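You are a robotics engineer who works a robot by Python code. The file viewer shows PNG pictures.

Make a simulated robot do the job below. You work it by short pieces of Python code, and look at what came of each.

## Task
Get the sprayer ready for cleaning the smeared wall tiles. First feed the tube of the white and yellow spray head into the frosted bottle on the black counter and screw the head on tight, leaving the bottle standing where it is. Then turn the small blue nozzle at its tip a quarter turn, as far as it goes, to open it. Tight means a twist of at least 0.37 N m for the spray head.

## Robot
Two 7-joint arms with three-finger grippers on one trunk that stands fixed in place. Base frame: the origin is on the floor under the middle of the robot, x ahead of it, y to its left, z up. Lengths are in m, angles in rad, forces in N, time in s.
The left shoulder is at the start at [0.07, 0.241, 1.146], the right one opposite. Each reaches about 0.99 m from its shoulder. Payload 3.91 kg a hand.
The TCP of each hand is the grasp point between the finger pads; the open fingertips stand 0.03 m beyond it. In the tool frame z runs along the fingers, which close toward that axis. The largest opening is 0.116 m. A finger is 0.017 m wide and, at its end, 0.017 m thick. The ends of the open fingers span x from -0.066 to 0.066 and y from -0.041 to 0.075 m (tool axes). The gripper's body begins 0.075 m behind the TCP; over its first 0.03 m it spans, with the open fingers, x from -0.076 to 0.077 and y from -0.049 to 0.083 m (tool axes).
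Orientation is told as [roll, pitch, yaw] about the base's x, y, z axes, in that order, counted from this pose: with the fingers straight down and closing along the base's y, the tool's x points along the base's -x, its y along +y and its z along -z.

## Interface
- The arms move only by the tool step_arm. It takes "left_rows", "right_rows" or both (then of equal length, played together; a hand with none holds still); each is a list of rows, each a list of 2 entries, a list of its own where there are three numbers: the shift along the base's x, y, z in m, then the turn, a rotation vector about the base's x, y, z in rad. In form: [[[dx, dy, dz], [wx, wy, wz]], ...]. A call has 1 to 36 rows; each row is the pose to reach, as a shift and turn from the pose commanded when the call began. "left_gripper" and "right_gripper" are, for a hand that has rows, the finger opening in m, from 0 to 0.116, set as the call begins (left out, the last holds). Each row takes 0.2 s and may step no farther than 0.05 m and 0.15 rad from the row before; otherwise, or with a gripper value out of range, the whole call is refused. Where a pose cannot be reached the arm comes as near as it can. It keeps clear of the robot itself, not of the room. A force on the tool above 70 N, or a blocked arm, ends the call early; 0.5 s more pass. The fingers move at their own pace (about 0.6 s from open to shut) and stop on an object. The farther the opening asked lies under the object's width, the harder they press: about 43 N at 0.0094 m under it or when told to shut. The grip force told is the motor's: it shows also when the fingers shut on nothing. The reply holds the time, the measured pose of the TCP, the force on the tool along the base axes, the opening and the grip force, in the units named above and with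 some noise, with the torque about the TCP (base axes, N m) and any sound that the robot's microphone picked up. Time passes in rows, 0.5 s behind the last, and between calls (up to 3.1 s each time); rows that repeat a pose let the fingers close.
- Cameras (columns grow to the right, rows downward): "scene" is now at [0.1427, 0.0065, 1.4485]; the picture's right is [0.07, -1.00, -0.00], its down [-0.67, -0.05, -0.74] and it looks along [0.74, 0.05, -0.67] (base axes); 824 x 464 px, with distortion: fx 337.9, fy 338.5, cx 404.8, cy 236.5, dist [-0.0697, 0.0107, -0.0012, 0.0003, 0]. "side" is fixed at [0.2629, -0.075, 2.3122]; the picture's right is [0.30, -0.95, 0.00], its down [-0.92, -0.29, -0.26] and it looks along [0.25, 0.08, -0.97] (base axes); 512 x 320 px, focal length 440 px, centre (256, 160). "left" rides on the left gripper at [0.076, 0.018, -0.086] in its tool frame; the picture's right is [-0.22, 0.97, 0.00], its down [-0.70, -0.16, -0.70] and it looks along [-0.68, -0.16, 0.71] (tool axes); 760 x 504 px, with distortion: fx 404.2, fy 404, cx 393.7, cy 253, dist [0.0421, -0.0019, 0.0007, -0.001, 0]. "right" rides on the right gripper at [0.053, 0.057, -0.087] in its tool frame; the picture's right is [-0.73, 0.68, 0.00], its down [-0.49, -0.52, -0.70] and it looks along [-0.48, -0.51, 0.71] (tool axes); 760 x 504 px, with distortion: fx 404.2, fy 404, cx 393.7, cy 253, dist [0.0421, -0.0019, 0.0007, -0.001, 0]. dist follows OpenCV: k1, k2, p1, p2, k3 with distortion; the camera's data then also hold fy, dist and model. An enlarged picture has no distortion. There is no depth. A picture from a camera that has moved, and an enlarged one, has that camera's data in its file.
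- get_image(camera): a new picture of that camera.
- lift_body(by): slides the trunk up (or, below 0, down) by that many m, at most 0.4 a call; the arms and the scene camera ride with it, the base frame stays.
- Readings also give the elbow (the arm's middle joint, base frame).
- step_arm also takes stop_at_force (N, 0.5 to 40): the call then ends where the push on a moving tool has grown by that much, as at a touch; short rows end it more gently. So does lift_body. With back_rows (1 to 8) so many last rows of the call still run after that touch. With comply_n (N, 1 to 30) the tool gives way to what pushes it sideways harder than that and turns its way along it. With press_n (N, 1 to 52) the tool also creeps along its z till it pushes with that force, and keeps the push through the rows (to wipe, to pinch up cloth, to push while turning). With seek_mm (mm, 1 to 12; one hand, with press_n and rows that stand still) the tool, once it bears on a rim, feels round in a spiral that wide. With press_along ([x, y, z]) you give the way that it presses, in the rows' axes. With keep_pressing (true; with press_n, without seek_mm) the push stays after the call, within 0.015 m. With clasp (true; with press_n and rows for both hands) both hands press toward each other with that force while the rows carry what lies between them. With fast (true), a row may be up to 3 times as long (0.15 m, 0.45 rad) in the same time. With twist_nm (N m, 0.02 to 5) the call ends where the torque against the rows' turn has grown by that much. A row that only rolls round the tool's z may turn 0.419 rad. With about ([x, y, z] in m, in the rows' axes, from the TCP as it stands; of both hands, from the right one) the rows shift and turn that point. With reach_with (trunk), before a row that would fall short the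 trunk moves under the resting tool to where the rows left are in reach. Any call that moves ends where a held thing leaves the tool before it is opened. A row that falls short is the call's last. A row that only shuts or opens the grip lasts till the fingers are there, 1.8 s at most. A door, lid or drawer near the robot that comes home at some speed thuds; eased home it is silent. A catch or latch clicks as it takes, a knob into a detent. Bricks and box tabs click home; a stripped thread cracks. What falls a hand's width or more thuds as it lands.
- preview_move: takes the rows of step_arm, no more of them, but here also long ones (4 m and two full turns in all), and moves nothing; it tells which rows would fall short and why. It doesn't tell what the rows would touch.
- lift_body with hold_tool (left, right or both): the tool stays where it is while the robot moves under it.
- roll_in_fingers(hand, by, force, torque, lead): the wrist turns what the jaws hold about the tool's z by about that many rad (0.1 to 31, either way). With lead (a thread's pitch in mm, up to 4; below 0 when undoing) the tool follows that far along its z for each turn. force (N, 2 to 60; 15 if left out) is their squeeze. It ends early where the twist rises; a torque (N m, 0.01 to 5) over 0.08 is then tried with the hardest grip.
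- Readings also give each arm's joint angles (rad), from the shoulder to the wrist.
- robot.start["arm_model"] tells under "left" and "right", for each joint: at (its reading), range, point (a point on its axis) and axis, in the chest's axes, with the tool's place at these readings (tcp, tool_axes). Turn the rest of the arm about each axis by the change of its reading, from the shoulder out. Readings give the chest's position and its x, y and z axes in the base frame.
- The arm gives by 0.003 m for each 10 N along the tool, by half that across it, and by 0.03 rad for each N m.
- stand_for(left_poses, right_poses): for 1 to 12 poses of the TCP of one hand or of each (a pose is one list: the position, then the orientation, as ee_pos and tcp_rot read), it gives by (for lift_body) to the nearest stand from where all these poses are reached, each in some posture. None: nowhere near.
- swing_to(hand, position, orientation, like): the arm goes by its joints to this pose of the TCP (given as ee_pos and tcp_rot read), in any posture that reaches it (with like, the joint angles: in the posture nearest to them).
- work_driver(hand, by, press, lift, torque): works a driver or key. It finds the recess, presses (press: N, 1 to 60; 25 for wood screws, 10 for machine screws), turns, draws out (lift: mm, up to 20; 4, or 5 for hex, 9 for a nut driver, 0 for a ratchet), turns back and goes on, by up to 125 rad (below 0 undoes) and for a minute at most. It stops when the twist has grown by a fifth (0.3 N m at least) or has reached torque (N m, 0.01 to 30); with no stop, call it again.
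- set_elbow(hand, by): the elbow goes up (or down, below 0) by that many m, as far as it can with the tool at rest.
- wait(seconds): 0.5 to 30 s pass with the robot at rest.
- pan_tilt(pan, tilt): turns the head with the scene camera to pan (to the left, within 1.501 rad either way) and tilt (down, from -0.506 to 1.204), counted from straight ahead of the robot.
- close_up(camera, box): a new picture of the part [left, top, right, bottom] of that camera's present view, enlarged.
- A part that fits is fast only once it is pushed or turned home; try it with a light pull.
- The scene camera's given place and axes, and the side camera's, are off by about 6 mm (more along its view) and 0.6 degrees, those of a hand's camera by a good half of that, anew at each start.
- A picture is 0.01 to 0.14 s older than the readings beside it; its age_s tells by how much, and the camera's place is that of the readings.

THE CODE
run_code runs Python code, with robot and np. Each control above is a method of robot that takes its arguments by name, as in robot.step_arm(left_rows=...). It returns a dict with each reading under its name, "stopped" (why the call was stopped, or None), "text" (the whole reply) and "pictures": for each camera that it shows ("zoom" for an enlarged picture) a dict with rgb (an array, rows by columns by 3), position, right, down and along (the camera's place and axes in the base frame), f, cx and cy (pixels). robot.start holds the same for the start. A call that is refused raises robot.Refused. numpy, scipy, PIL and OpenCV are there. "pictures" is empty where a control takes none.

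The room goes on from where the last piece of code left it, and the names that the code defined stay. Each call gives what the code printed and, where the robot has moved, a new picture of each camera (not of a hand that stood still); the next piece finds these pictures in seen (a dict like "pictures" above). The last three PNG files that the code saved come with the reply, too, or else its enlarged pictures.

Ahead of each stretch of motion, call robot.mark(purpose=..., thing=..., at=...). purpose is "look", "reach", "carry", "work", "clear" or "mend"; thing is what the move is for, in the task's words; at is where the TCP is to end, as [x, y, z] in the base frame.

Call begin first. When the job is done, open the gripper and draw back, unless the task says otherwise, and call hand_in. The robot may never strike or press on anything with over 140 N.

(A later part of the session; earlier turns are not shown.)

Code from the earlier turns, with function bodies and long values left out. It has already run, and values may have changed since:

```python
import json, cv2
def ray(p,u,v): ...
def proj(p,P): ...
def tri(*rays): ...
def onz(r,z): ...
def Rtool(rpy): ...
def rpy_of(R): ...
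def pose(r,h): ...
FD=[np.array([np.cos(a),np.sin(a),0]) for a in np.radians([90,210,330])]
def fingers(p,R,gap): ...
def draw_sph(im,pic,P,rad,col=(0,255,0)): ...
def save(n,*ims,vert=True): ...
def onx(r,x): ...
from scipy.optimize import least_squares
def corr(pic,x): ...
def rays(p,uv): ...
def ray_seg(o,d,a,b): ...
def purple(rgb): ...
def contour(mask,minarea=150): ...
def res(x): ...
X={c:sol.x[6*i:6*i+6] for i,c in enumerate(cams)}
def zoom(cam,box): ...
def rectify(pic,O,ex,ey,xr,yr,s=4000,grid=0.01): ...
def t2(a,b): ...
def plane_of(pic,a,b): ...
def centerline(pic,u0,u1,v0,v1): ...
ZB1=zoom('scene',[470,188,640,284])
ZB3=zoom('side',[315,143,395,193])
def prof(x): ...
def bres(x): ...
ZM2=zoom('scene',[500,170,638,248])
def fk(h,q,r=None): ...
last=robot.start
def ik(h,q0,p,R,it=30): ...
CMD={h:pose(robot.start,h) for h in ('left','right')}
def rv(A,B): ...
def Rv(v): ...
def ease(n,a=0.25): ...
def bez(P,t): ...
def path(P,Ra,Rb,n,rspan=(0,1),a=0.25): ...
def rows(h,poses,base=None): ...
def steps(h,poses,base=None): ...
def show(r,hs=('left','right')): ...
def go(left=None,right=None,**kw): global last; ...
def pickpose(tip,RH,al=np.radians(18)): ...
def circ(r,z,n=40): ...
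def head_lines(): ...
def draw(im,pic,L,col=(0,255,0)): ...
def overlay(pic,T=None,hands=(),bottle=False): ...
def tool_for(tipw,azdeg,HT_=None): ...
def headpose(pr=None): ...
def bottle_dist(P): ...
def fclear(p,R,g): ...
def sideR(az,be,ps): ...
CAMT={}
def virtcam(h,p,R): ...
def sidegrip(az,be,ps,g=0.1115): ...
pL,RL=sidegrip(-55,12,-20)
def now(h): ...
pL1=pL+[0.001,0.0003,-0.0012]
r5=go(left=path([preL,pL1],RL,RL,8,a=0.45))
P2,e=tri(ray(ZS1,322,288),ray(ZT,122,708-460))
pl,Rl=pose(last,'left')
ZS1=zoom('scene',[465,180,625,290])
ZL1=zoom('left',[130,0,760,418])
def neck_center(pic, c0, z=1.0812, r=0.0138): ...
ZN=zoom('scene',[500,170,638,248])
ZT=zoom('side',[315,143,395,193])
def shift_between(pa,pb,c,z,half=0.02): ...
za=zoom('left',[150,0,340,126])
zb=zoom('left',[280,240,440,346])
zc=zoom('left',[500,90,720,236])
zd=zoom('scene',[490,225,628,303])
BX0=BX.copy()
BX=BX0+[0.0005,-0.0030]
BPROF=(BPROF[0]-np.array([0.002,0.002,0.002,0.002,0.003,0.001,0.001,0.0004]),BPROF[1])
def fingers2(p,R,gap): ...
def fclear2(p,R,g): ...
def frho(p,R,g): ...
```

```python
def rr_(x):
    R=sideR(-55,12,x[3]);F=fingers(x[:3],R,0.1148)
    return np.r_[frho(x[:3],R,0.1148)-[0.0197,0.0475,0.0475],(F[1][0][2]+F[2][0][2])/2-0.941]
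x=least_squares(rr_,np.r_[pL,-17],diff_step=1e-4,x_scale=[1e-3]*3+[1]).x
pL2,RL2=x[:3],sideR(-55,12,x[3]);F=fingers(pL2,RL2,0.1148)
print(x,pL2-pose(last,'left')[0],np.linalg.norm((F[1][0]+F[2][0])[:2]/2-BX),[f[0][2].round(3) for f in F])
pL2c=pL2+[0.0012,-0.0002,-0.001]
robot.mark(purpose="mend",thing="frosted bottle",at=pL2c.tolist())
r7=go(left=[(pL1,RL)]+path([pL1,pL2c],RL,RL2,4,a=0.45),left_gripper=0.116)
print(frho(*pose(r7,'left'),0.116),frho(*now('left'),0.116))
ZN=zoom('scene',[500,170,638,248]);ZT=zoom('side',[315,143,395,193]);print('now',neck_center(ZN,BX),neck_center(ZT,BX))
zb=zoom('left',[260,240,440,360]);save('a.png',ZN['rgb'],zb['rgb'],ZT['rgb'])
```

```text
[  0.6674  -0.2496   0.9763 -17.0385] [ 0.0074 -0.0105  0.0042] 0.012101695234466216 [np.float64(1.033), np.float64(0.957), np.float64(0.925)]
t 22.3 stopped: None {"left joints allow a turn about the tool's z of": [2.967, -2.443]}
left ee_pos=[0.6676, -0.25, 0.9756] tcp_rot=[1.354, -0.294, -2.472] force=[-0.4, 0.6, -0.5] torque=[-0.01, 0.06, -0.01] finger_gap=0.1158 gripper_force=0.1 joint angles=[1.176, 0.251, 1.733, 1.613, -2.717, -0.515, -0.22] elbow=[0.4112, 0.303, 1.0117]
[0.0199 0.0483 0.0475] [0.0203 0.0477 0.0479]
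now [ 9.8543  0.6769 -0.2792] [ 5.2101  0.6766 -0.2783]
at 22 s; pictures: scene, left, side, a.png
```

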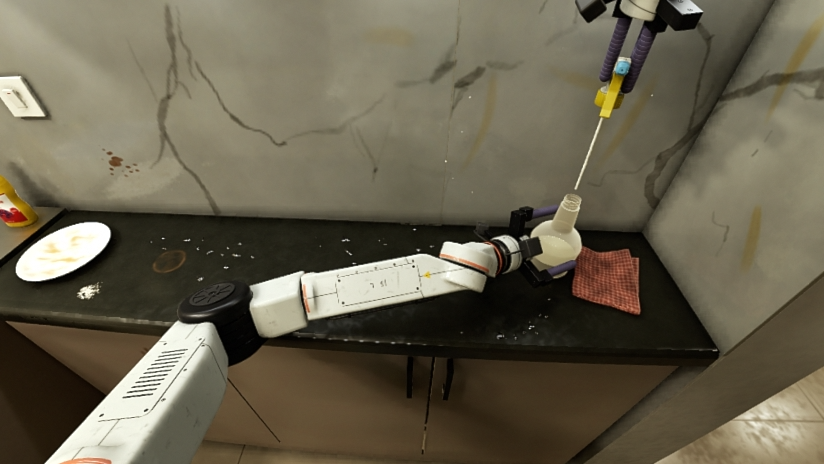

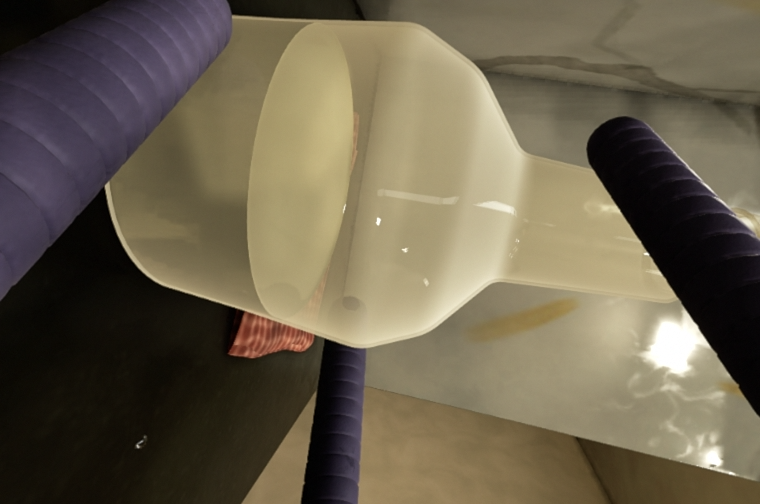

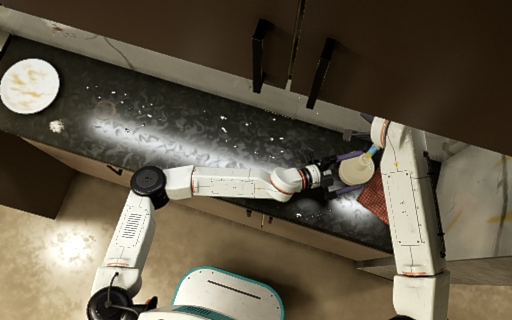

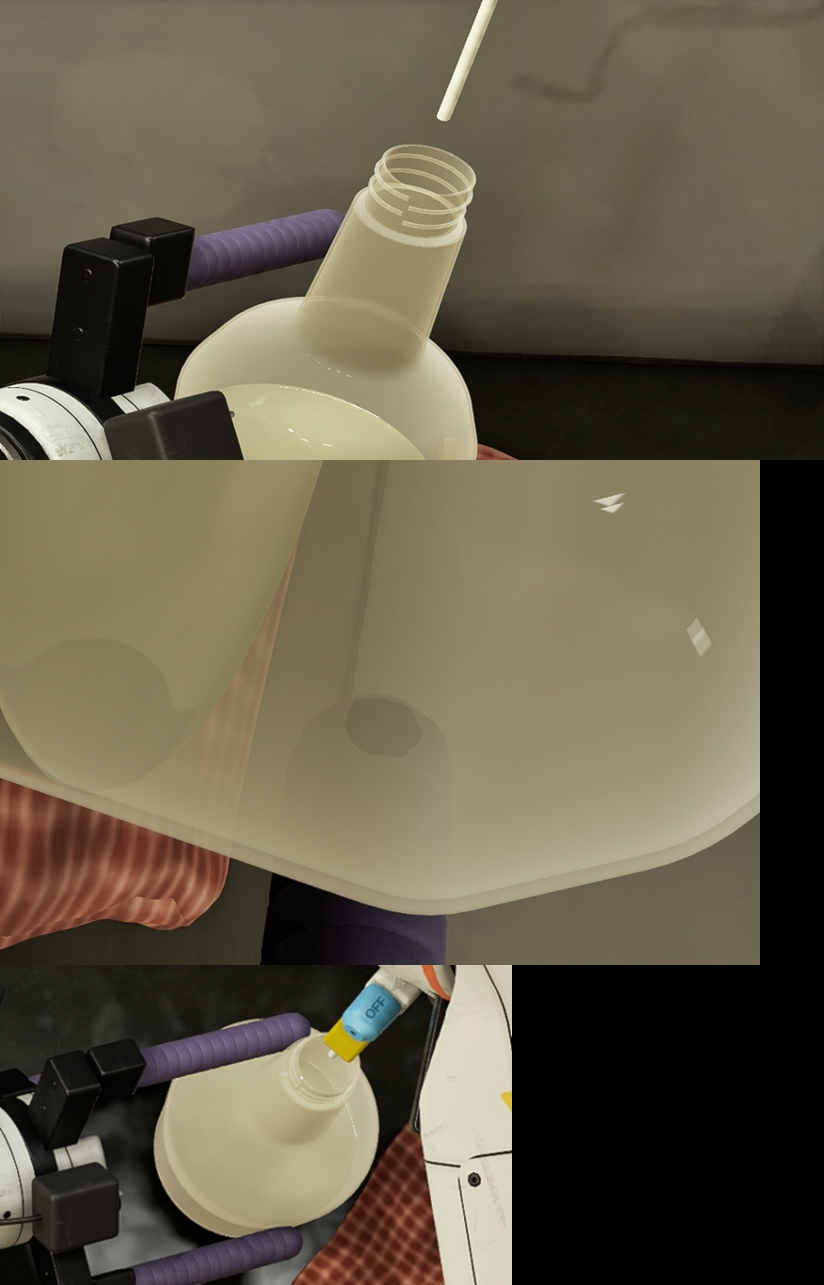

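```python
BX=BX0+[0.0012,-0.005]
r8=go(left=[(pL2c,RL2)],left_gripper=0.109)
ZN=zoom('scene',[500,170,638,248]);ZT=zoom('side',[315,143,395,193]);print('now',neck_center(ZN,BX),neck_center(ZT,BX))
ZL1=zoom('left',[80,0,760,450]);ZS1=zoom('scene',[465,180,625,290])
save('a.png',overlay(ZS1,None,[],True),overlay(ZT,None,[],True),overlay(ZL1,None,[],True))
```

```text
t 23.7 stopped: None {'left_mean force': [-0.43, 0.25, -0.15], 'right_mean force': [-0.01, 0.11, -0.22], "left joints allow a turn about the tool's z of": [2.967, -2.618]}
left ee_pos=[0.6677, -0.2501, 0.9754] tcp_rot=[1.354, -0.294, -2.472] force=[-0.3, -0.7, -0.1] torque=[-0.01, 0.1, 0.02] finger_gap=0.1139 gripper_force=24.3 joint angles=[1.176, 0.251, 1.733, 1.613, -2.717, -0.515, -0.22] elbow=[0.4112, 0.303, 1.0117]
now [ 9.6385  0.6764 -0.2803] [ 4.9211  0.6752 -0.2797]
at 24 s; pictures: scene, side, a.png
```

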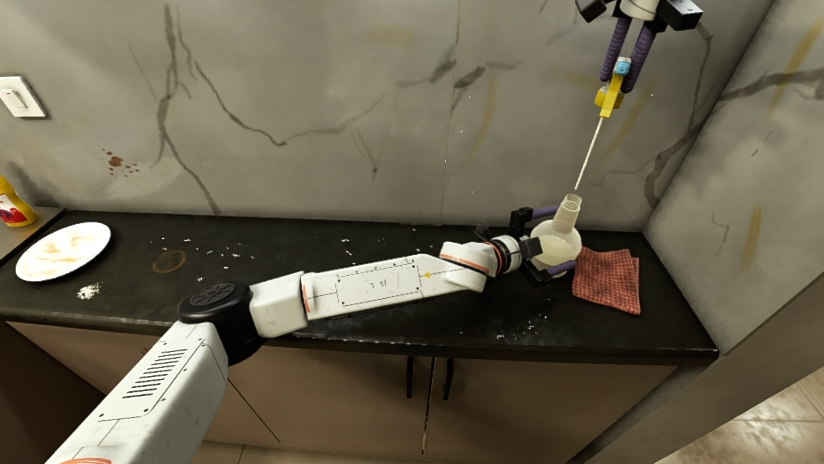

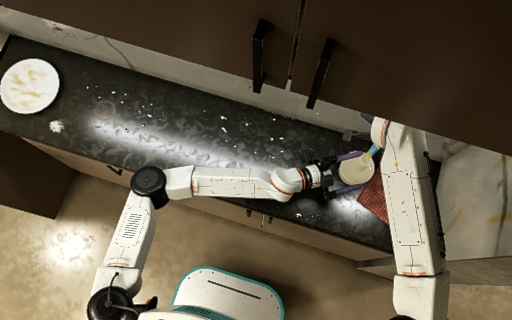

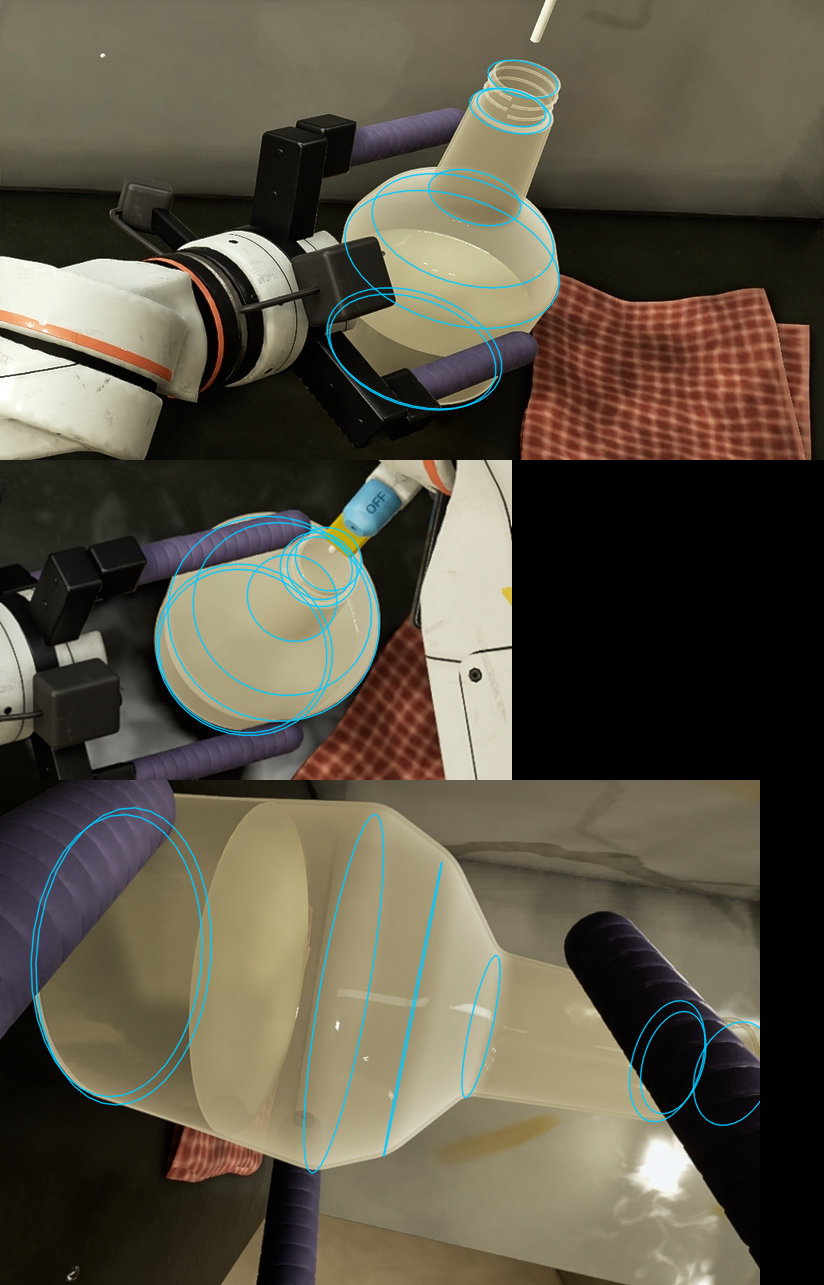

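```python
from scipy.ndimage import map_coordinates
def rev_sd(o,d,P0,a,zs,rs,n=120):
    # signed radial miss of rays against a solid of revolution (origin P0, axis a)
    t=np.linspace(0,len(zs)-1,n);t=np.unique(np.r_[t,np.arange(len(zs))]);zz=np.interp(t,range(len(zs)),zs);rr=np.interp(t,range(len(zs)),rs)
    w=o-P0;s=(zz[None]-w@a)/(d@a)[:,None];P=w+d[:,None]*s[...,None]-zz[None,:,None]*a
    return (np.linalg.norm(P,axis=2)-rr).min(1)
def basis(a):
    u=np.cross([0,1,0],a);u/=np.linalg.norm(u);return np.c_[u,np.cross(a,u),a]
def sil_pts(pic,P0,a,zs,rs,step=5):
    H,W=pic['rgb'].shape[:2];m=np.zeros((H,W),np.uint8);B=basis(a);loc=[]
    for i in range(len(zs)-1):
        c=np.vstack([circ(rs[i],zs[i],120),circ(rs[i+1],zs[i+1],120)]);uv=proj(pic,c@B.T+P0)
        cv2.fillConvexPoly(m,cv2.convexHull(np.round(uv*16).astype(np.int32)),1,8,4)
        for t in np.linspace(0,1,25): loc.append(circ(rs[i]+t*(rs[i+1]-rs[i]),zs[i]+t*(zs[i+1]-zs[i]),240))
    loc=np.vstack(loc);uv=proj(pic,loc@B.T+P0)
    sd=cv2.GaussianBlur(cv2.distanceTransform(1-m,cv2.DIST_L2,5)-cv2.distanceTransform(m,cv2.DIST_L2,5),(0,0),2)
    c=contour(m,20)[::step];c=c[(c[:,0]>12)&(c[:,0]<W-12)&(c[:,1]>12)&(c[:,1]<H-12)]
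    gy,gx=np.gradient(sd);n=np.c_[gx[c[:,1],c[:,0]],gy[c[:,1],c[:,0]]];n/=np.linalg.norm(n,axis=1)[:,None]
    from scipy.spatial import cKDTree
    idx=cKDTree(uv).query(c+n*6)[1]
    return loc[idx],uv[idx],n
def edge_find(pic,uv,n,w,thr=3):
    g=cv2.GaussianBlur(pic['rgb'].astype(np.float32),(0,0),0.8);s=np.arange(-w,w+.1,.25)
    P=uv[:,None]+n[:,None]*s[None,:,None]
    v=np.stack([map_coordinates(g[...,k],[P[...,1],P[...,0]],order=1) for k in range(3)],-1)
    gr=np.linalg.norm(np.gradient(v,axis=1),axis=2)*4;gr=cv2.blur(gr,(3,1));k=gr.argmax(1)
    return P[np.arange(len(P)),k],(gr.max(1)>thr*3)&(k>1)&(k<len(s)-2)
def fit_rev(pics,x0,zs,rs,ws=(10,6,4,3),wts=None,prior=(.01,.01,.004,.1,.1)):
    x=np.array(x0,float);A=lambda x:np.array([x[3],x[4],1])/np.linalg.norm([x[3],x[4],1])
    for w in ws:
        D=[]
        for pic in pics:
            loc,uv,n=sil_pts(pic,x[:3],A(x),zs,rs);e,ok=edge_find(pic,uv,n,w)
            ins=np.round(e-n*4).astype(int);col=pic['rgb'][np.clip(ins[:,1],0,pic['rgb'].shape[0]-1),np.clip(ins[:,0],0,pic['rgb'].shape[1]-1)].astype(float)
            ok&=(col[:,1]>75)&(col[:,2]<col[:,1])
            D.append((pic,loc[ok],e[ok],n[ok]))
        f=lambda x:np.concatenate([((proj(p,l@basis(A(x)).T+x[:3])-e)*n).sum(1)*np.linalg.norm(p['position']-x[:3])/p['f']/0.0003 for p,l,e,n in D]+[(x-x0)/prior])
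        s=least_squares(f,x,loss='cauchy',x_scale=[.001]*3+[.01]*2);x=s.x
    ims=[]
    for p,l,e,n in D:
        im=np.ascontiguousarray(p['rgb']).copy()
        for u,v in proj(p,l@basis(A(x)).T+x[:3]): cv2.circle(im,(int(round(u)),int(round(v))),1,(255,0,0),-1)
        ims.append(im)
    return x,np.median(np.abs(s.fun)),ims
bz=BPROF[0]-1.0812;br=BPROF[1].copy();br[-2:]=0.0142
xa,e,_=fit_rev([ZB1,ZB3,corr(r5['pictures']['left'],X['left'])] if 'left' in r5['pictures'] else [ZB1,ZB3],[*BX0,1.0812,0,0],bz,br);print('before',xa,e,r5['pictures'].keys())
xb,e,ims=fit_rev([ZS1,ZT,ZL1],[0.6757,-0.28,1.0822,-0.01,-0.015],bz,br);print('now',xb,e)
print('scene+side only',fit_rev([ZB1,ZB3],xa,bz,br)[0],fit_rev([ZS1,ZT],xb,bz,br)[0])
save('a.png',*ims)
ZC1=zoom('scene',[535,60,673,138]);ZC2=zoom('right',[290,0,510,146]);ZC3=zoom('scene',[505,105,673,199])
t,Q=headpose()
hz=np.array([-0.152,-0.0001,0,0.021]);hr=np.array([0.002,0.002,0.0175,0.0175])
xc,e,ims=fit_rev([ZC1,ZC2,ZC3],[*(t+0.154*Q[:,2]+[-0.001,-0.0005,0]),0.007,0.005],hz,hr);print('collar',xc,e,t+0.152*Q[:,2],Q[:,2])
save('b.png',*ims)
```

```text
before [ 0.6753 -0.2735  1.0834  0.0025 -0.0011] 0.7117432826047808 dict_keys([])
now [ 0.6757 -0.2799  1.0824 -0.0137 -0.0182] 0.7288204845460731
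scene+side only [ 0.6752 -0.2735  1.0834  0.0021 -0.0009] [ 0.6745 -0.2794  1.0844 -0.0172 -0.014 ]
collar [ 0.6758 -0.2759  1.2585  0.0057  0.0024] 0.3468976197686506 [ 0.6757 -0.2756  1.2544] [-0.0007 -0.0026  1.    ]
at 24 s; pictures: a.png, b.png
```

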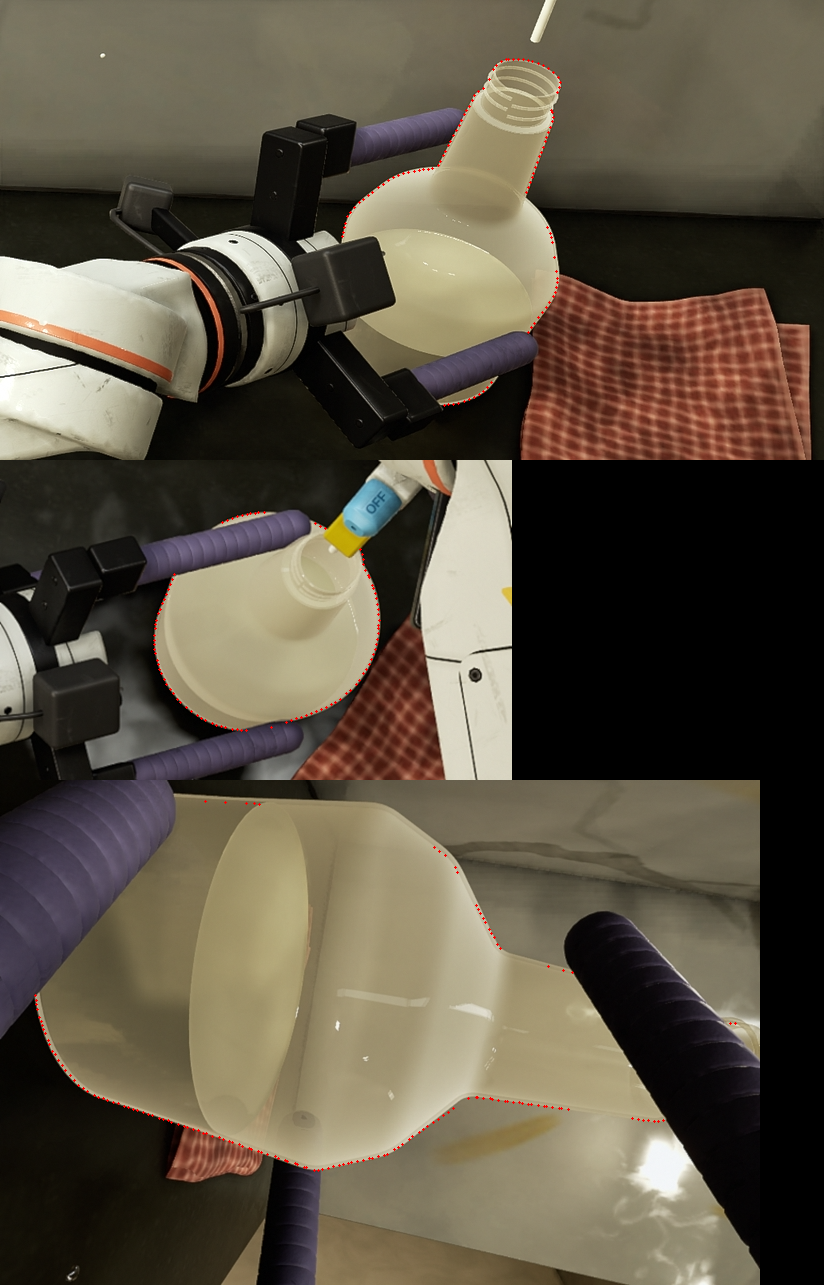

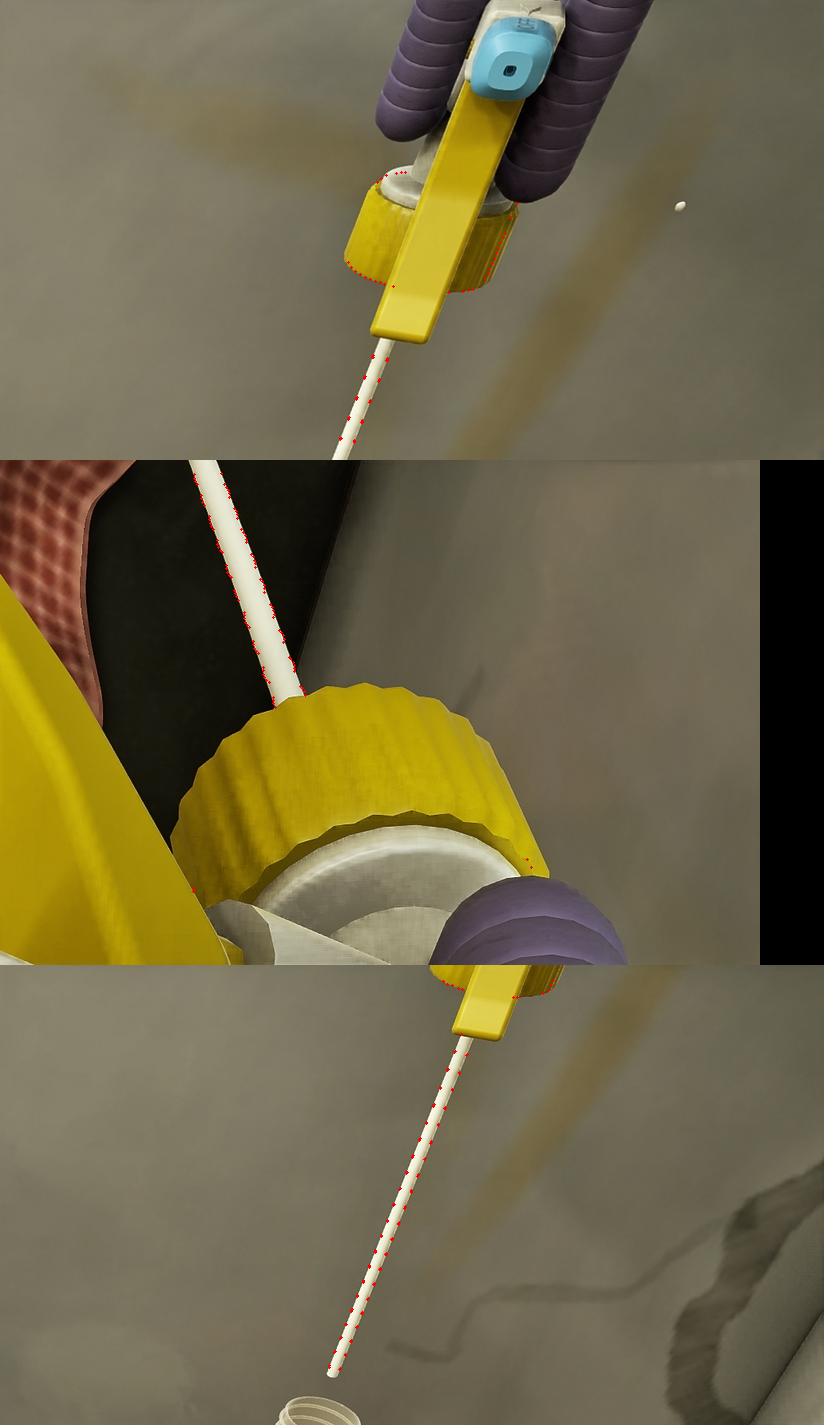

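```python
def align(a,b):
    a=np.array(a)/np.linalg.norm(a);b=np.array(b)/np.linalg.norm(b);c=np.cross(a,b);n=np.linalg.norm(c)
    return Rv(c/n*np.arctan2(n,a@b)) if n>1e-9 else np.eye(3)
Qn=align(Q[:,2],[0.0075,0.002,1])@Q;tn=np.array([0.6755,-0.2759,1.258])-0.154*Qn[:,2]
pm,Rm=CMD['right'];HT=(Rm.T@(tn-pm),Rm.T@Qn)
base=np.array([0.678,-0.2772,0.902]);piv=base+0.047*np.array([-0.77,-0.63,0]);W=Rv([-0.014,0.017,0])
pL3,RL3=piv+W@(pL2c-piv),W@RL2;print(pL3-pL2c)
BX=base[:2].copy()
pJ,RJ=tool_for([*BX,1.0885-0.154],155);pJ0,_=tool_for([*BX,1.085],155)
pr=path([pm,pJ0,pJ0+[0,0,-0.04],pJ],Rm,RJ,14,rspan=(0,0.3),a=0.4)
pl_=path([pL2c,pL3],RL2,RL3,3,a=0.45);pl_+=[pl_[-1]]*11
print(robot.preview_move(right_rows=rows('right',pr))['text'])
```

```text
[ 0.0012  0.001  -0.0013]
every row is in reach
at 24 s; pictures: scene, side
```

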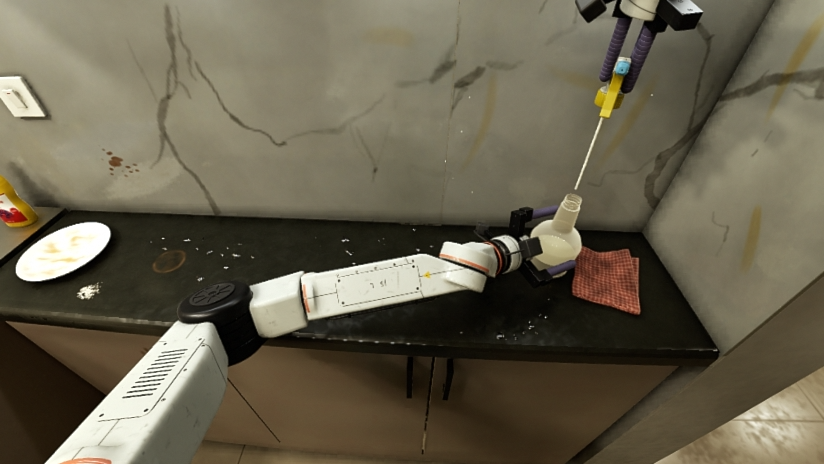

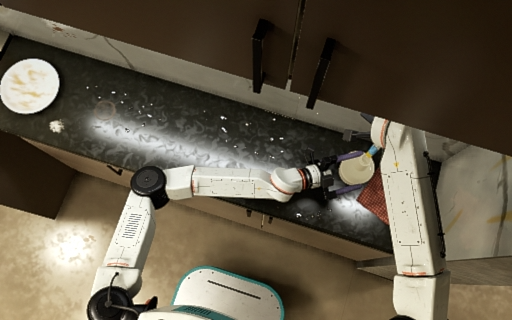

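```python
robot.mark(purpose="carry",thing="tube of the spray head into the frosted bottle",at=(pJ-[0,0,0.015]).tolist())
r9=go(left=pl_,right=pr)
print(pJ,rpy_of(RJ))
def look_neck():
    return zoom('scene',[505,150,643,228]),zoom('right',[250,0,530,186]),zoom('left',[560,160,760,320]),zoom('side',[325,130,405,180])
N=look_neck()
save('a.png',*[n['rgb'] for n in N])
ZL1=zoom('left',[80,0,760,450]);ZS1=zoom('scene',[465,180,625,290]);ZT=zoom('side',[315,143,395,193])
xb,e,ims=fit_rev([ZS1,ZT,ZL1],[*BX,1.0822,0,0],bz,br);print('now',xb,e,fit_rev([ZS1,ZT],xb,bz,br)[0])
```

```text
t 26.8 stopped: None {"left joints allow a turn about the tool's z of": [2.967, -2.618], "right joints allow a turn about the tool's z of": [5.411, -0.349]}
left ee_pos=[0.6693, -0.2496, 0.9738] tcp_rot=[1.35, -0.311, -2.472] force=[0.5, -0.2, -0.1] torque=[0.09, 0.03, -0.01] finger_gap=0.1139 gripper_force=24.5 joint angles=[1.175, 0.253, 1.735, 1.611, -2.712, -0.508, -0.215] elbow=[0.4098, 0.3034, 1.0081]
right ee_pos=[0.6626, -0.2744, 1.1512] tcp_rot=[0.008, -0.32, -0.436] force=[-0.9, -0.4, -0.6] torque=[-0.04, -0.04, -0.02] finger_gap=0.0258 gripper_force=43.0 joint angles=[2.548, 0.665, 0.754, 1.637, 1.532, 1.56, -2.494] elbow=[0.2585, -0.4517, 1.3866]
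[ 0.663  -0.2747  1.1496] [ 0.0044 -0.3204 -0.4348]
now [ 0.6765 -0.2772  1.0811 -0.0132 -0.0037] 1.1017661837355401 [ 0.6734 -0.2754  1.0847 -0.0238  0.0081]
at 27 s; pictures: scene, right, side, a.png
```

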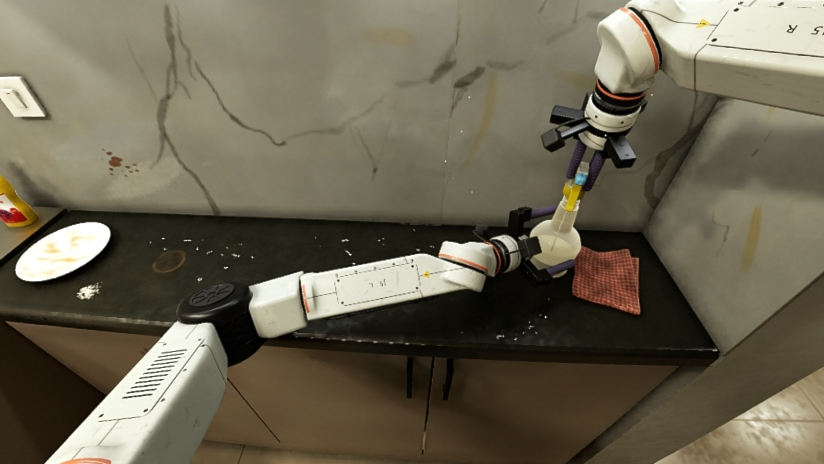

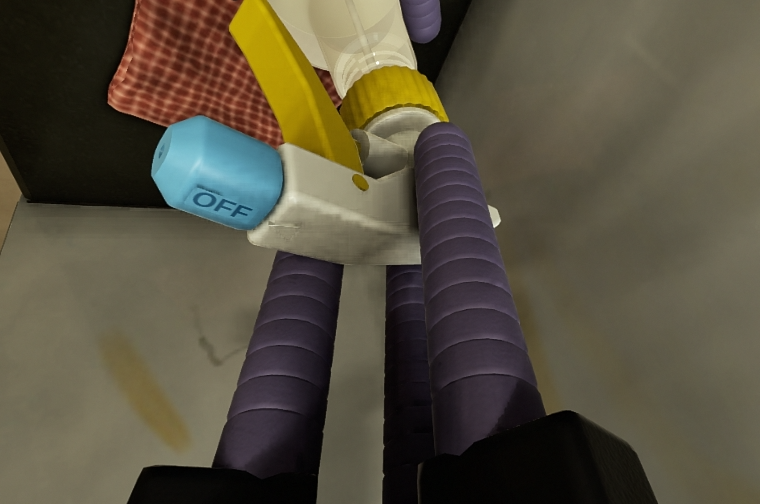

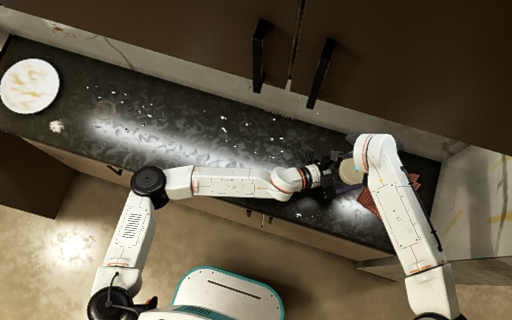

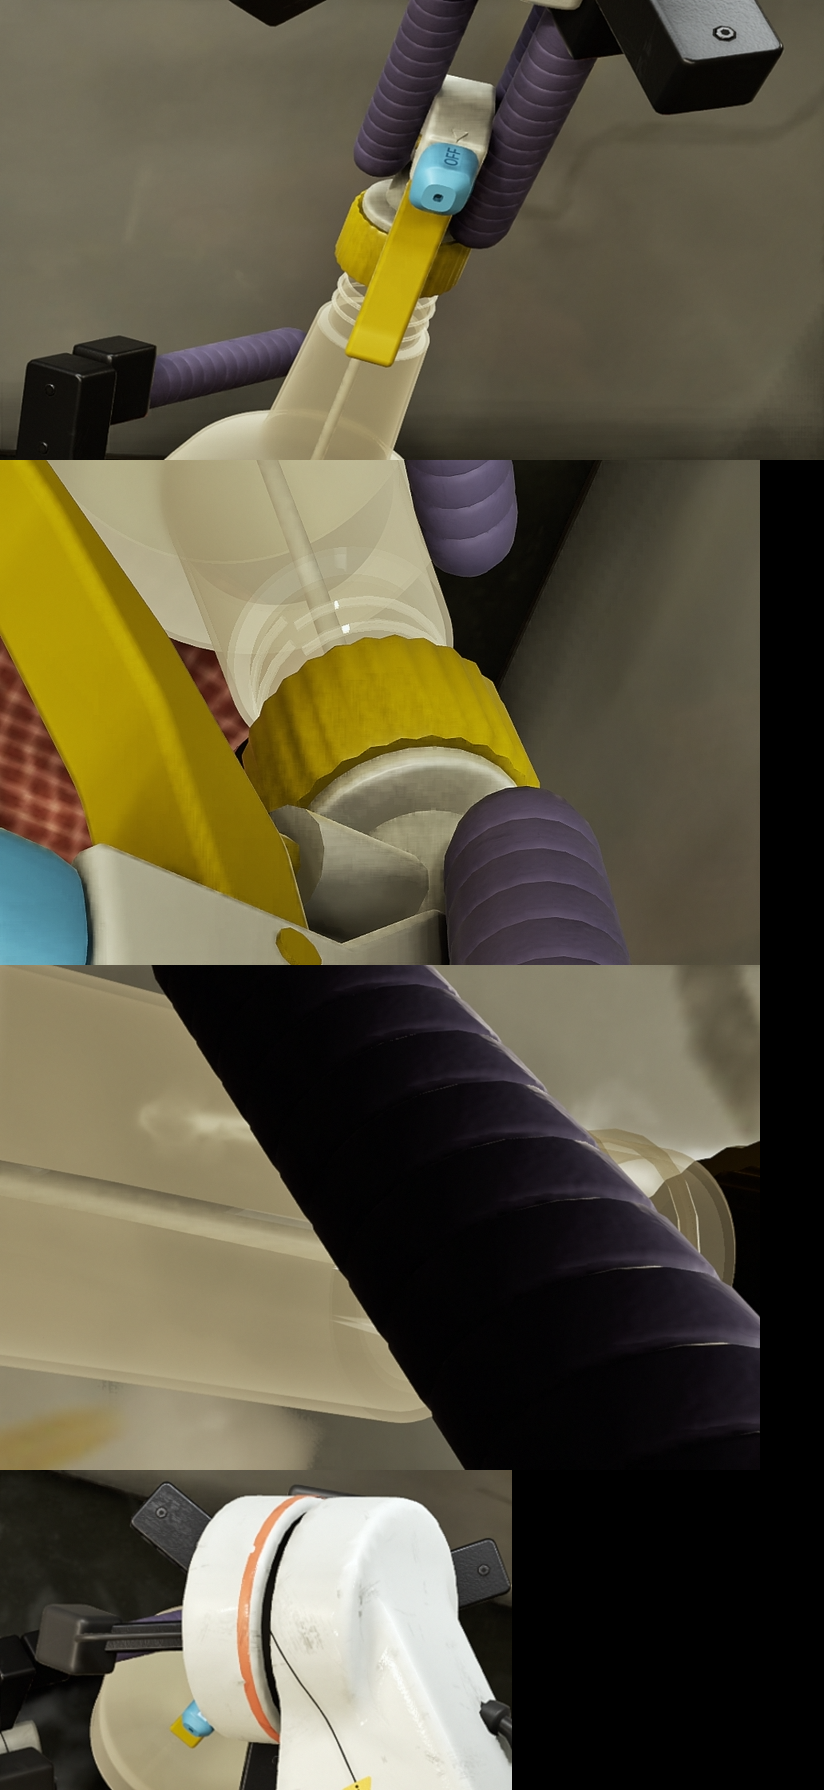

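```python
def refine_line(pic,a,b,w=4):
    a=np.array(a,float);b=np.array(b,float);uv=np.linspace(a,b,30);d=(b-a)/np.linalg.norm(b-a);n=np.array([-d[1],d[0]])
    e,ok=edge_find(pic,uv,np.tile(n,(30,1)),w,thr=0.3);t=(e[ok]-a)@d;o=(e[ok]-a)@n
    c=least_squares(lambda c:c[0]*t+c[1]-o,[0,0],loss='cauchy',f_scale=0.4).x;L=np.linalg.norm(b-a)
    return a+n*c[1],b+n*(c[0]*L+c[1])
def midplane(pic,l1,l2):
    o,n1=plane_of(pic,*refine_line(pic,*l1));_,n2=plane_of(pic,*refine_line(pic,*l2));n=n1+n2*np.sign(n1@n2);return o,n/np.linalg.norm(n)
ZLn=zoom('left',[480,130,760,316]);ZSn=zoom('scene',[495,185,633,263])
save('a.png',ZLn['rgb'],cv2.resize(ZSn['rgb'][60:330,300:560],None,fx=3,fy=3,interpolation=cv2.INTER_CUBIC))
for nm,l1,l2 in [('neck',((175,92),(222,208)),((406,8),(445,143))),('tube',((259,5),(300,120)),((282,5),(325,120)))]:
    o,n=midplane(N[1],l1,l2);print(nm,n,[round(float((o-np.r_[BX,z])@n),4) for z in (1.02,1.06,1.08)])
```

```text
neck [-0.8169 -0.5768 -0.0062] [-0.0003, -0.0, 0.0001]
tube [-0.8079 -0.5893  0.0033] [-0.0001, -0.0002, -0.0003]
at 27 s; pictures: a.png
```

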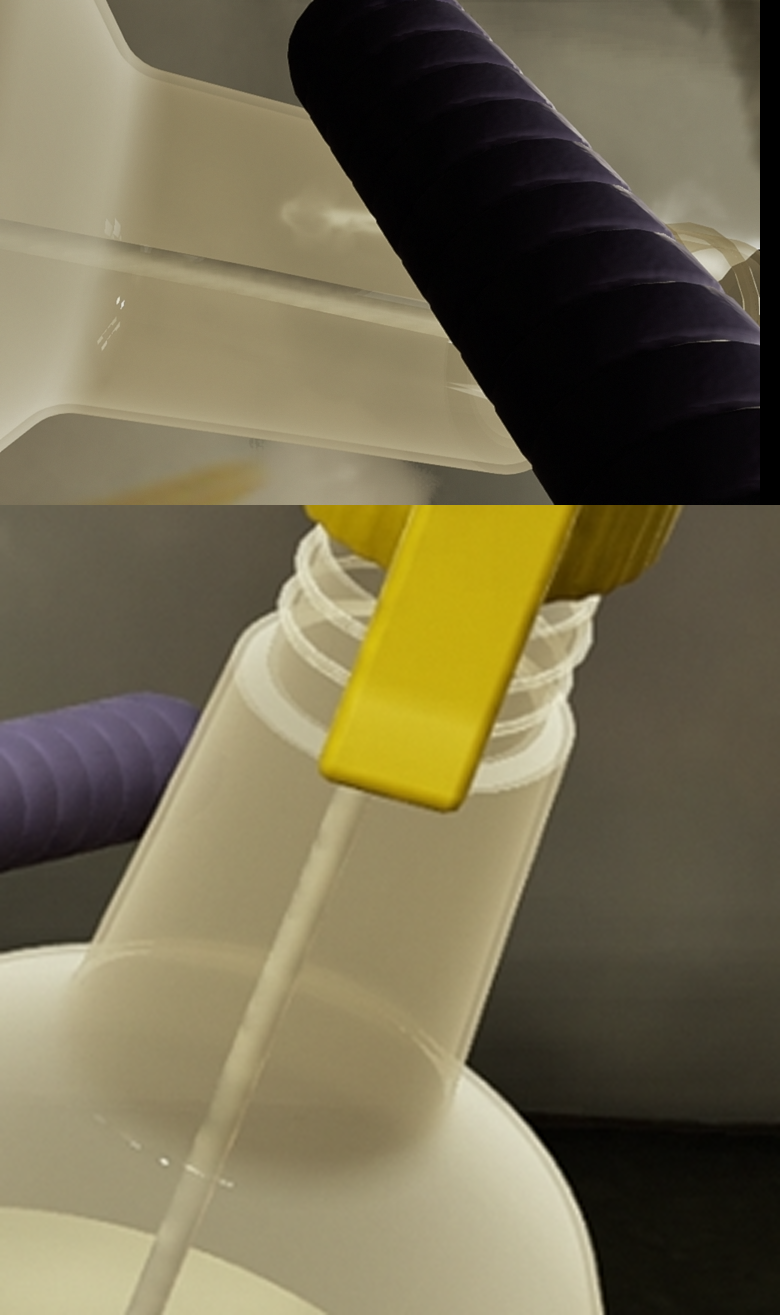

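```python
cs=lambda u,v:(300+(u+.5)/3-.5,60+(v-505+.5)/3-.5)
def offs(pic,l1,l2,w=4):
    o,n1=plane_of(pic,*refine_line(pic,*l1,w));_,n2=plane_of(pic,*refine_line(pic,*l2,w));n=n1+n2*np.sign(n1@n2);n/=np.linalg.norm(n);n*=np.sign(n[0])
    print(n,[round(float((o-np.r_[BX,z])@n),4) for z in (1.02,1.04,1.06,1.08)])
print('left');offs(ZLn,((165,70),(295,105)),((100,414),(480,470)));offs(ZLn,((130,244),(410,299)),((130,275),(420,332)),5)
print('scene');offs(ZSn,(cs(100,928),cs(230,660)),(cs(470,1050),cs(568,765)));offs(ZSn,(cs(140,1275),cs(325,810)),(cs(178,1275),cs(358,810)),3)
offs(ZSn,(cs(240,637),cs(100,928)),(cs(575,740),cs(470,1050)))
print('collar');offs(N[0],((351,209),(337,240)),((470,255),(461,281)),3)
```

```text
left
[ 0.9995 -0.0301  0.005 ] [-0.0007, -0.0008, -0.0009, -0.001]
[ 0.9992 -0.0387  0.0038] [-0.0018, -0.0019, -0.002, -0.0021]
scene
[0.467  0.8843 0.0021] [-0.0004, -0.0004, -0.0004, -0.0005]
[ 0.4581  0.8889 -0.0097] [0.0006, 0.0008, 0.001, 0.0012]
[0.4669 0.8843 0.002 ] [-0.0004, -0.0004, -0.0004, -0.0005]
collar
[ 0.4473  0.8938 -0.0329] [-0.0021, -0.0015, -0.0008, -0.0001]
at 27 s; pictures: none, as the robot has not moved
```

```python
BX=np.array([0.6772,-0.2772])
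pK=pJ+[0.0011,-0.0022,0]
pr=[(pK+[0,0,-dz],RJ) for dz in (0.001,0.003,0.006,0.009,0.011,0.013,0.015,0.017,0.019,0.021,0.023)]
r10=go(right=pr,stop_at_force=3.0);show(r10,['left'])
print(r10['text'][:300])
N=look_neck();save('a.png',*[n['rgb'] for n in N[:3]])
```

```text
t 29.5 stopped: stopped in row 11 (right hand): the force on the tool changed by as much as was asked; the commanded pose now lies on the row's line, as far along as the tool got {"right joints allow a turn about the tool's z of": [5.411, -0.524], 'stopped in row 11 (right hand)': "the force on the tool changed by as much as was asked; the commanded pose now lies on the row's line, as far along as the tool got"}
right ee_pos=[0.6622, -0.2781, 1.1319] tcp_rot=[0.009, -0.316, -0.436] force=[0.0, 0.7, 1.3] torque=[0.12, 0.09, 0.0] finger_gap=0.0258 gripper_force=42.6 joint angles=[2.525, 0.679, 0.75, 1.656, 1.522, 1.529, -2.468] elbow=[0.2633, -0.4555, 1.3797]
t 29.5 stopped: stopped in row 11 (right hand): the force on the tool changed by as much as was asked; the commanded pose now lies on the row's line, as far along as the tool got {"right joints allow a turn about the tool's z of": [5.411, -0.524], 'stopped in row 11 (right hand)': "the force on the tool changed by as much as was asked; the commanded pose now lies on the row's line, as far along as the tool got"}
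left ee_pos=[0.6692, -0.25, 0.9738] tcp_rot=[1.352, -0.308, -2.473] force=[-0.5, 0.2, -0.2] torque=[-0.04, 0.02, 0.01] finger_gap=0.1139 gripper_force=24.3 joint angles=[1.178, 0.253, 1.733, 1.607, -2.71, -0.506, -0.216] elbow=[0.4092, 0.3031, 1.0121]
time: 29.5
left_ee_pos: [0.6692, -0.25, 0.9738]
left_tcp_rot: [1.352, -0.308, -2.473]
left_force: [-0.5, 0.2, -0.2]
left_torque: [-0.04, 0.02, 0.01]
left_finger_gap: 0.1139
left_gripper_force: 24.3
left_joint angles: [1.178, 0.253, 1.733, 1.607, -2.71, -0.506, -0.216]
left_elbow: [0.4092, 0.3031, 1.
at 30 s; pictures: scene, right, side, a.png
```

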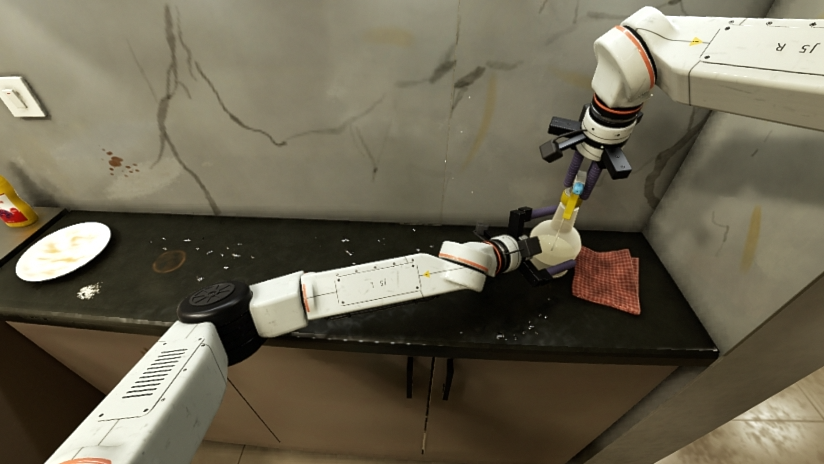

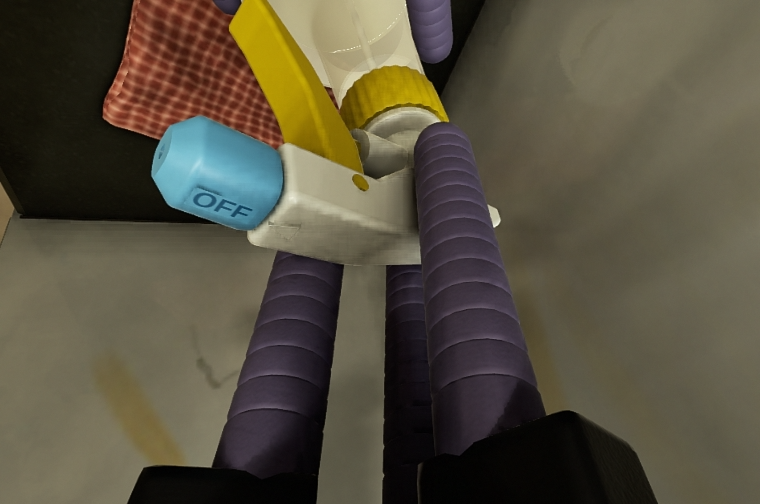

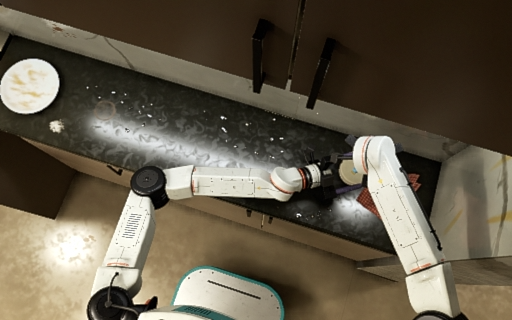

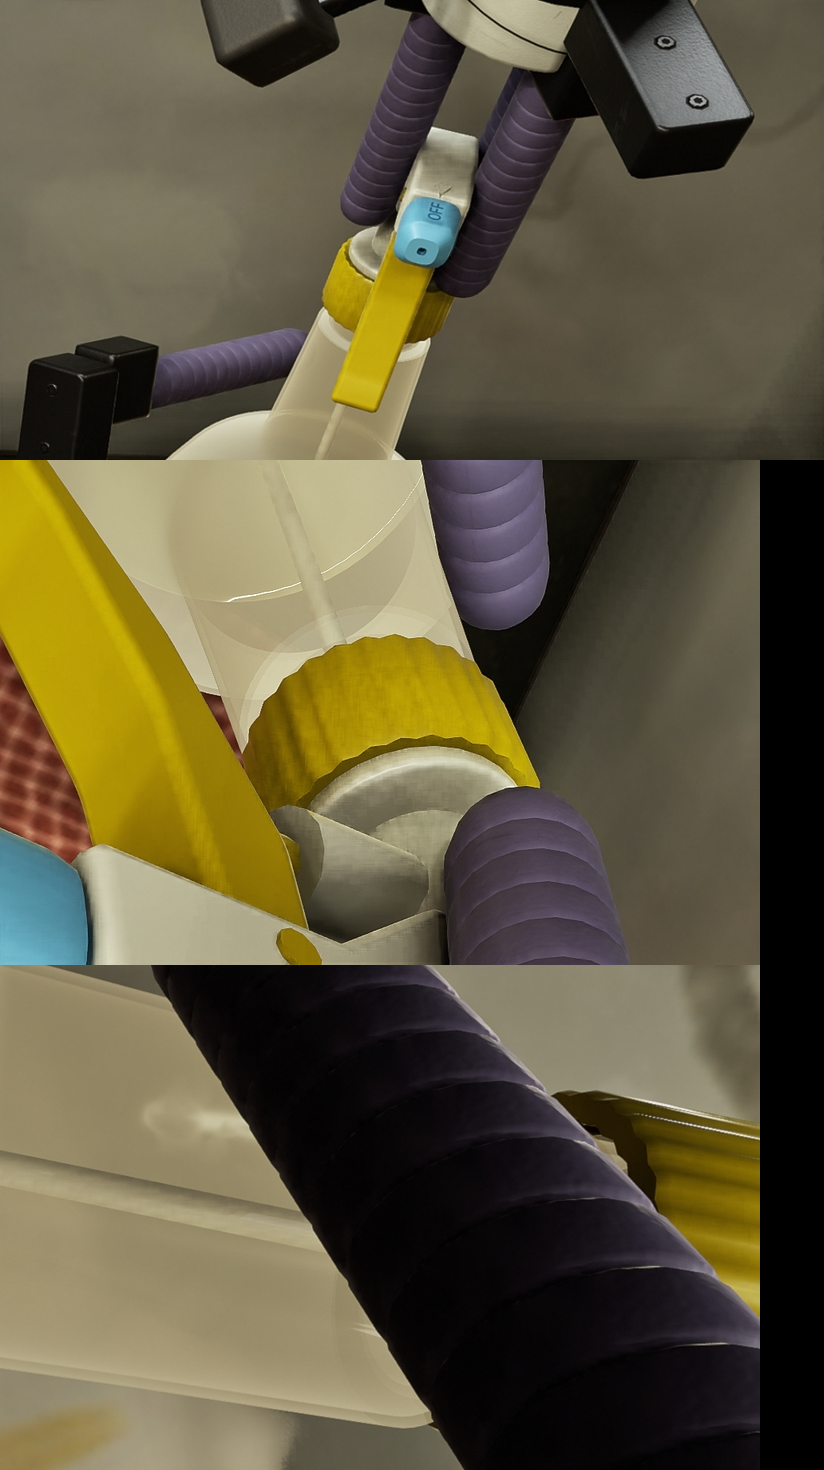

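```python
CMD['right']=(np.array([pK[0],pK[1],1.1312]),RJ)
def to_tool(pic,h):
    q=dict(pic);q['position']=CAMT[h][0];q['right'],q['down'],q['along']=CAMT[h][1].T;return q
o,n=midplane(to_tool(ZC2,'right'),((192,8),(271,235)),((220,8),(299,220)))
dz_=np.cross(n,[0,1,0]);dz_/=np.linalg.norm(dz_)*-np.sign(dz_[2])
c=HT[0]+0.154*HT[1][:,2];c2=np.linalg.solve(np.array([n,[0,1,0],dz_]),[o@n,0.00535,c@dz_]);print('old',c,HT[1][:,2],'new',c2,dz_)
cc=(c+2*c2)/3
def turn_about(pr,C,axis,angs,shift=None):
    return [(C+Rv(np.array(axis)*a)@(pr[0]-C)+(0 if shift is None else np.array(shift[i])),Rv(np.array(axis)*a)@pr[1]) for i,a in enumerate(angs)]
pm,Rm=CMD['right'];C=pm+Rm@cc;print(C)
angs=np.radians(65)*ease(11,0.3)
pr=turn_about((pm,Rm),C,[0,0,-1],angs,[[0,0,-0.0008-0.0032*a/2/np.pi] for a in angs])
print(steps('right',pr),pr[-1][0]-0.225*pr[-1][1][:,2])
pv=robot.preview_move(right_rows=rows('right',pr))['text'];print(pv)
if pv.startswith('every') and np.linalg.norm(c-c2)<0.004:
    robot.mark(purpose="work",thing="white and yellow spray head",at=pr[-1][0].tolist())
    r11=go(right=pr,twist_nm=0.25);show(r11,['left'])
    N=look_neck();save('a.png',*[n['rgb'] for n in N[:3]])
```

```text
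old [0.0053 0.0038 0.0627] [-0.315   0.0042 -0.9491] new [0.0074 0.0053 0.062 ] [-0.3185  0.     -0.9479]
[ 0.6783 -0.2779  1.0701]
(np.float64(0.0018638863462762231), np.float64(0.13133448370485204)) [ 0.672  -0.1938  1.3434]
every row is in reach
t 32.2 stopped: None {"right joints allow a turn about the tool's z of": [4.538, -1.222]}
right ee_pos=[0.6727, -0.2647, 1.1302] tcp_rot=[0.01, -0.311, -1.575] force=[0.0, 0.2, 1.7] torque=[0.28, -0.14, 0.0] finger_gap=0.0258 gripper_force=42.1 joint angles=[2.429, 0.403, 0.677, 1.368, 1.56, 1.869, -1.616] elbow=[0.3182, -0.3662, 1.3962]
t 32.2 stopped: None {"right joints allow a turn about the tool's z of": [4.538, -1.222]}
left ee_pos=[0.6692, -0.25, 0.9736] tcp_rot=[1.35, -0.314, -2.474] force=[0.3, -1.6, 0.6] torque=[-0.2, 0.15, -0.05] finger_gap=0.1139 gripper_force=24.2 joint angles=[1.176, 0.251, 1.733, 1.607, -2.709, -0.504, -0.215] elbow=[0.4092, 0.3031, 1.0121]
at 32 s; pictures: scene, right, side, a.png
```

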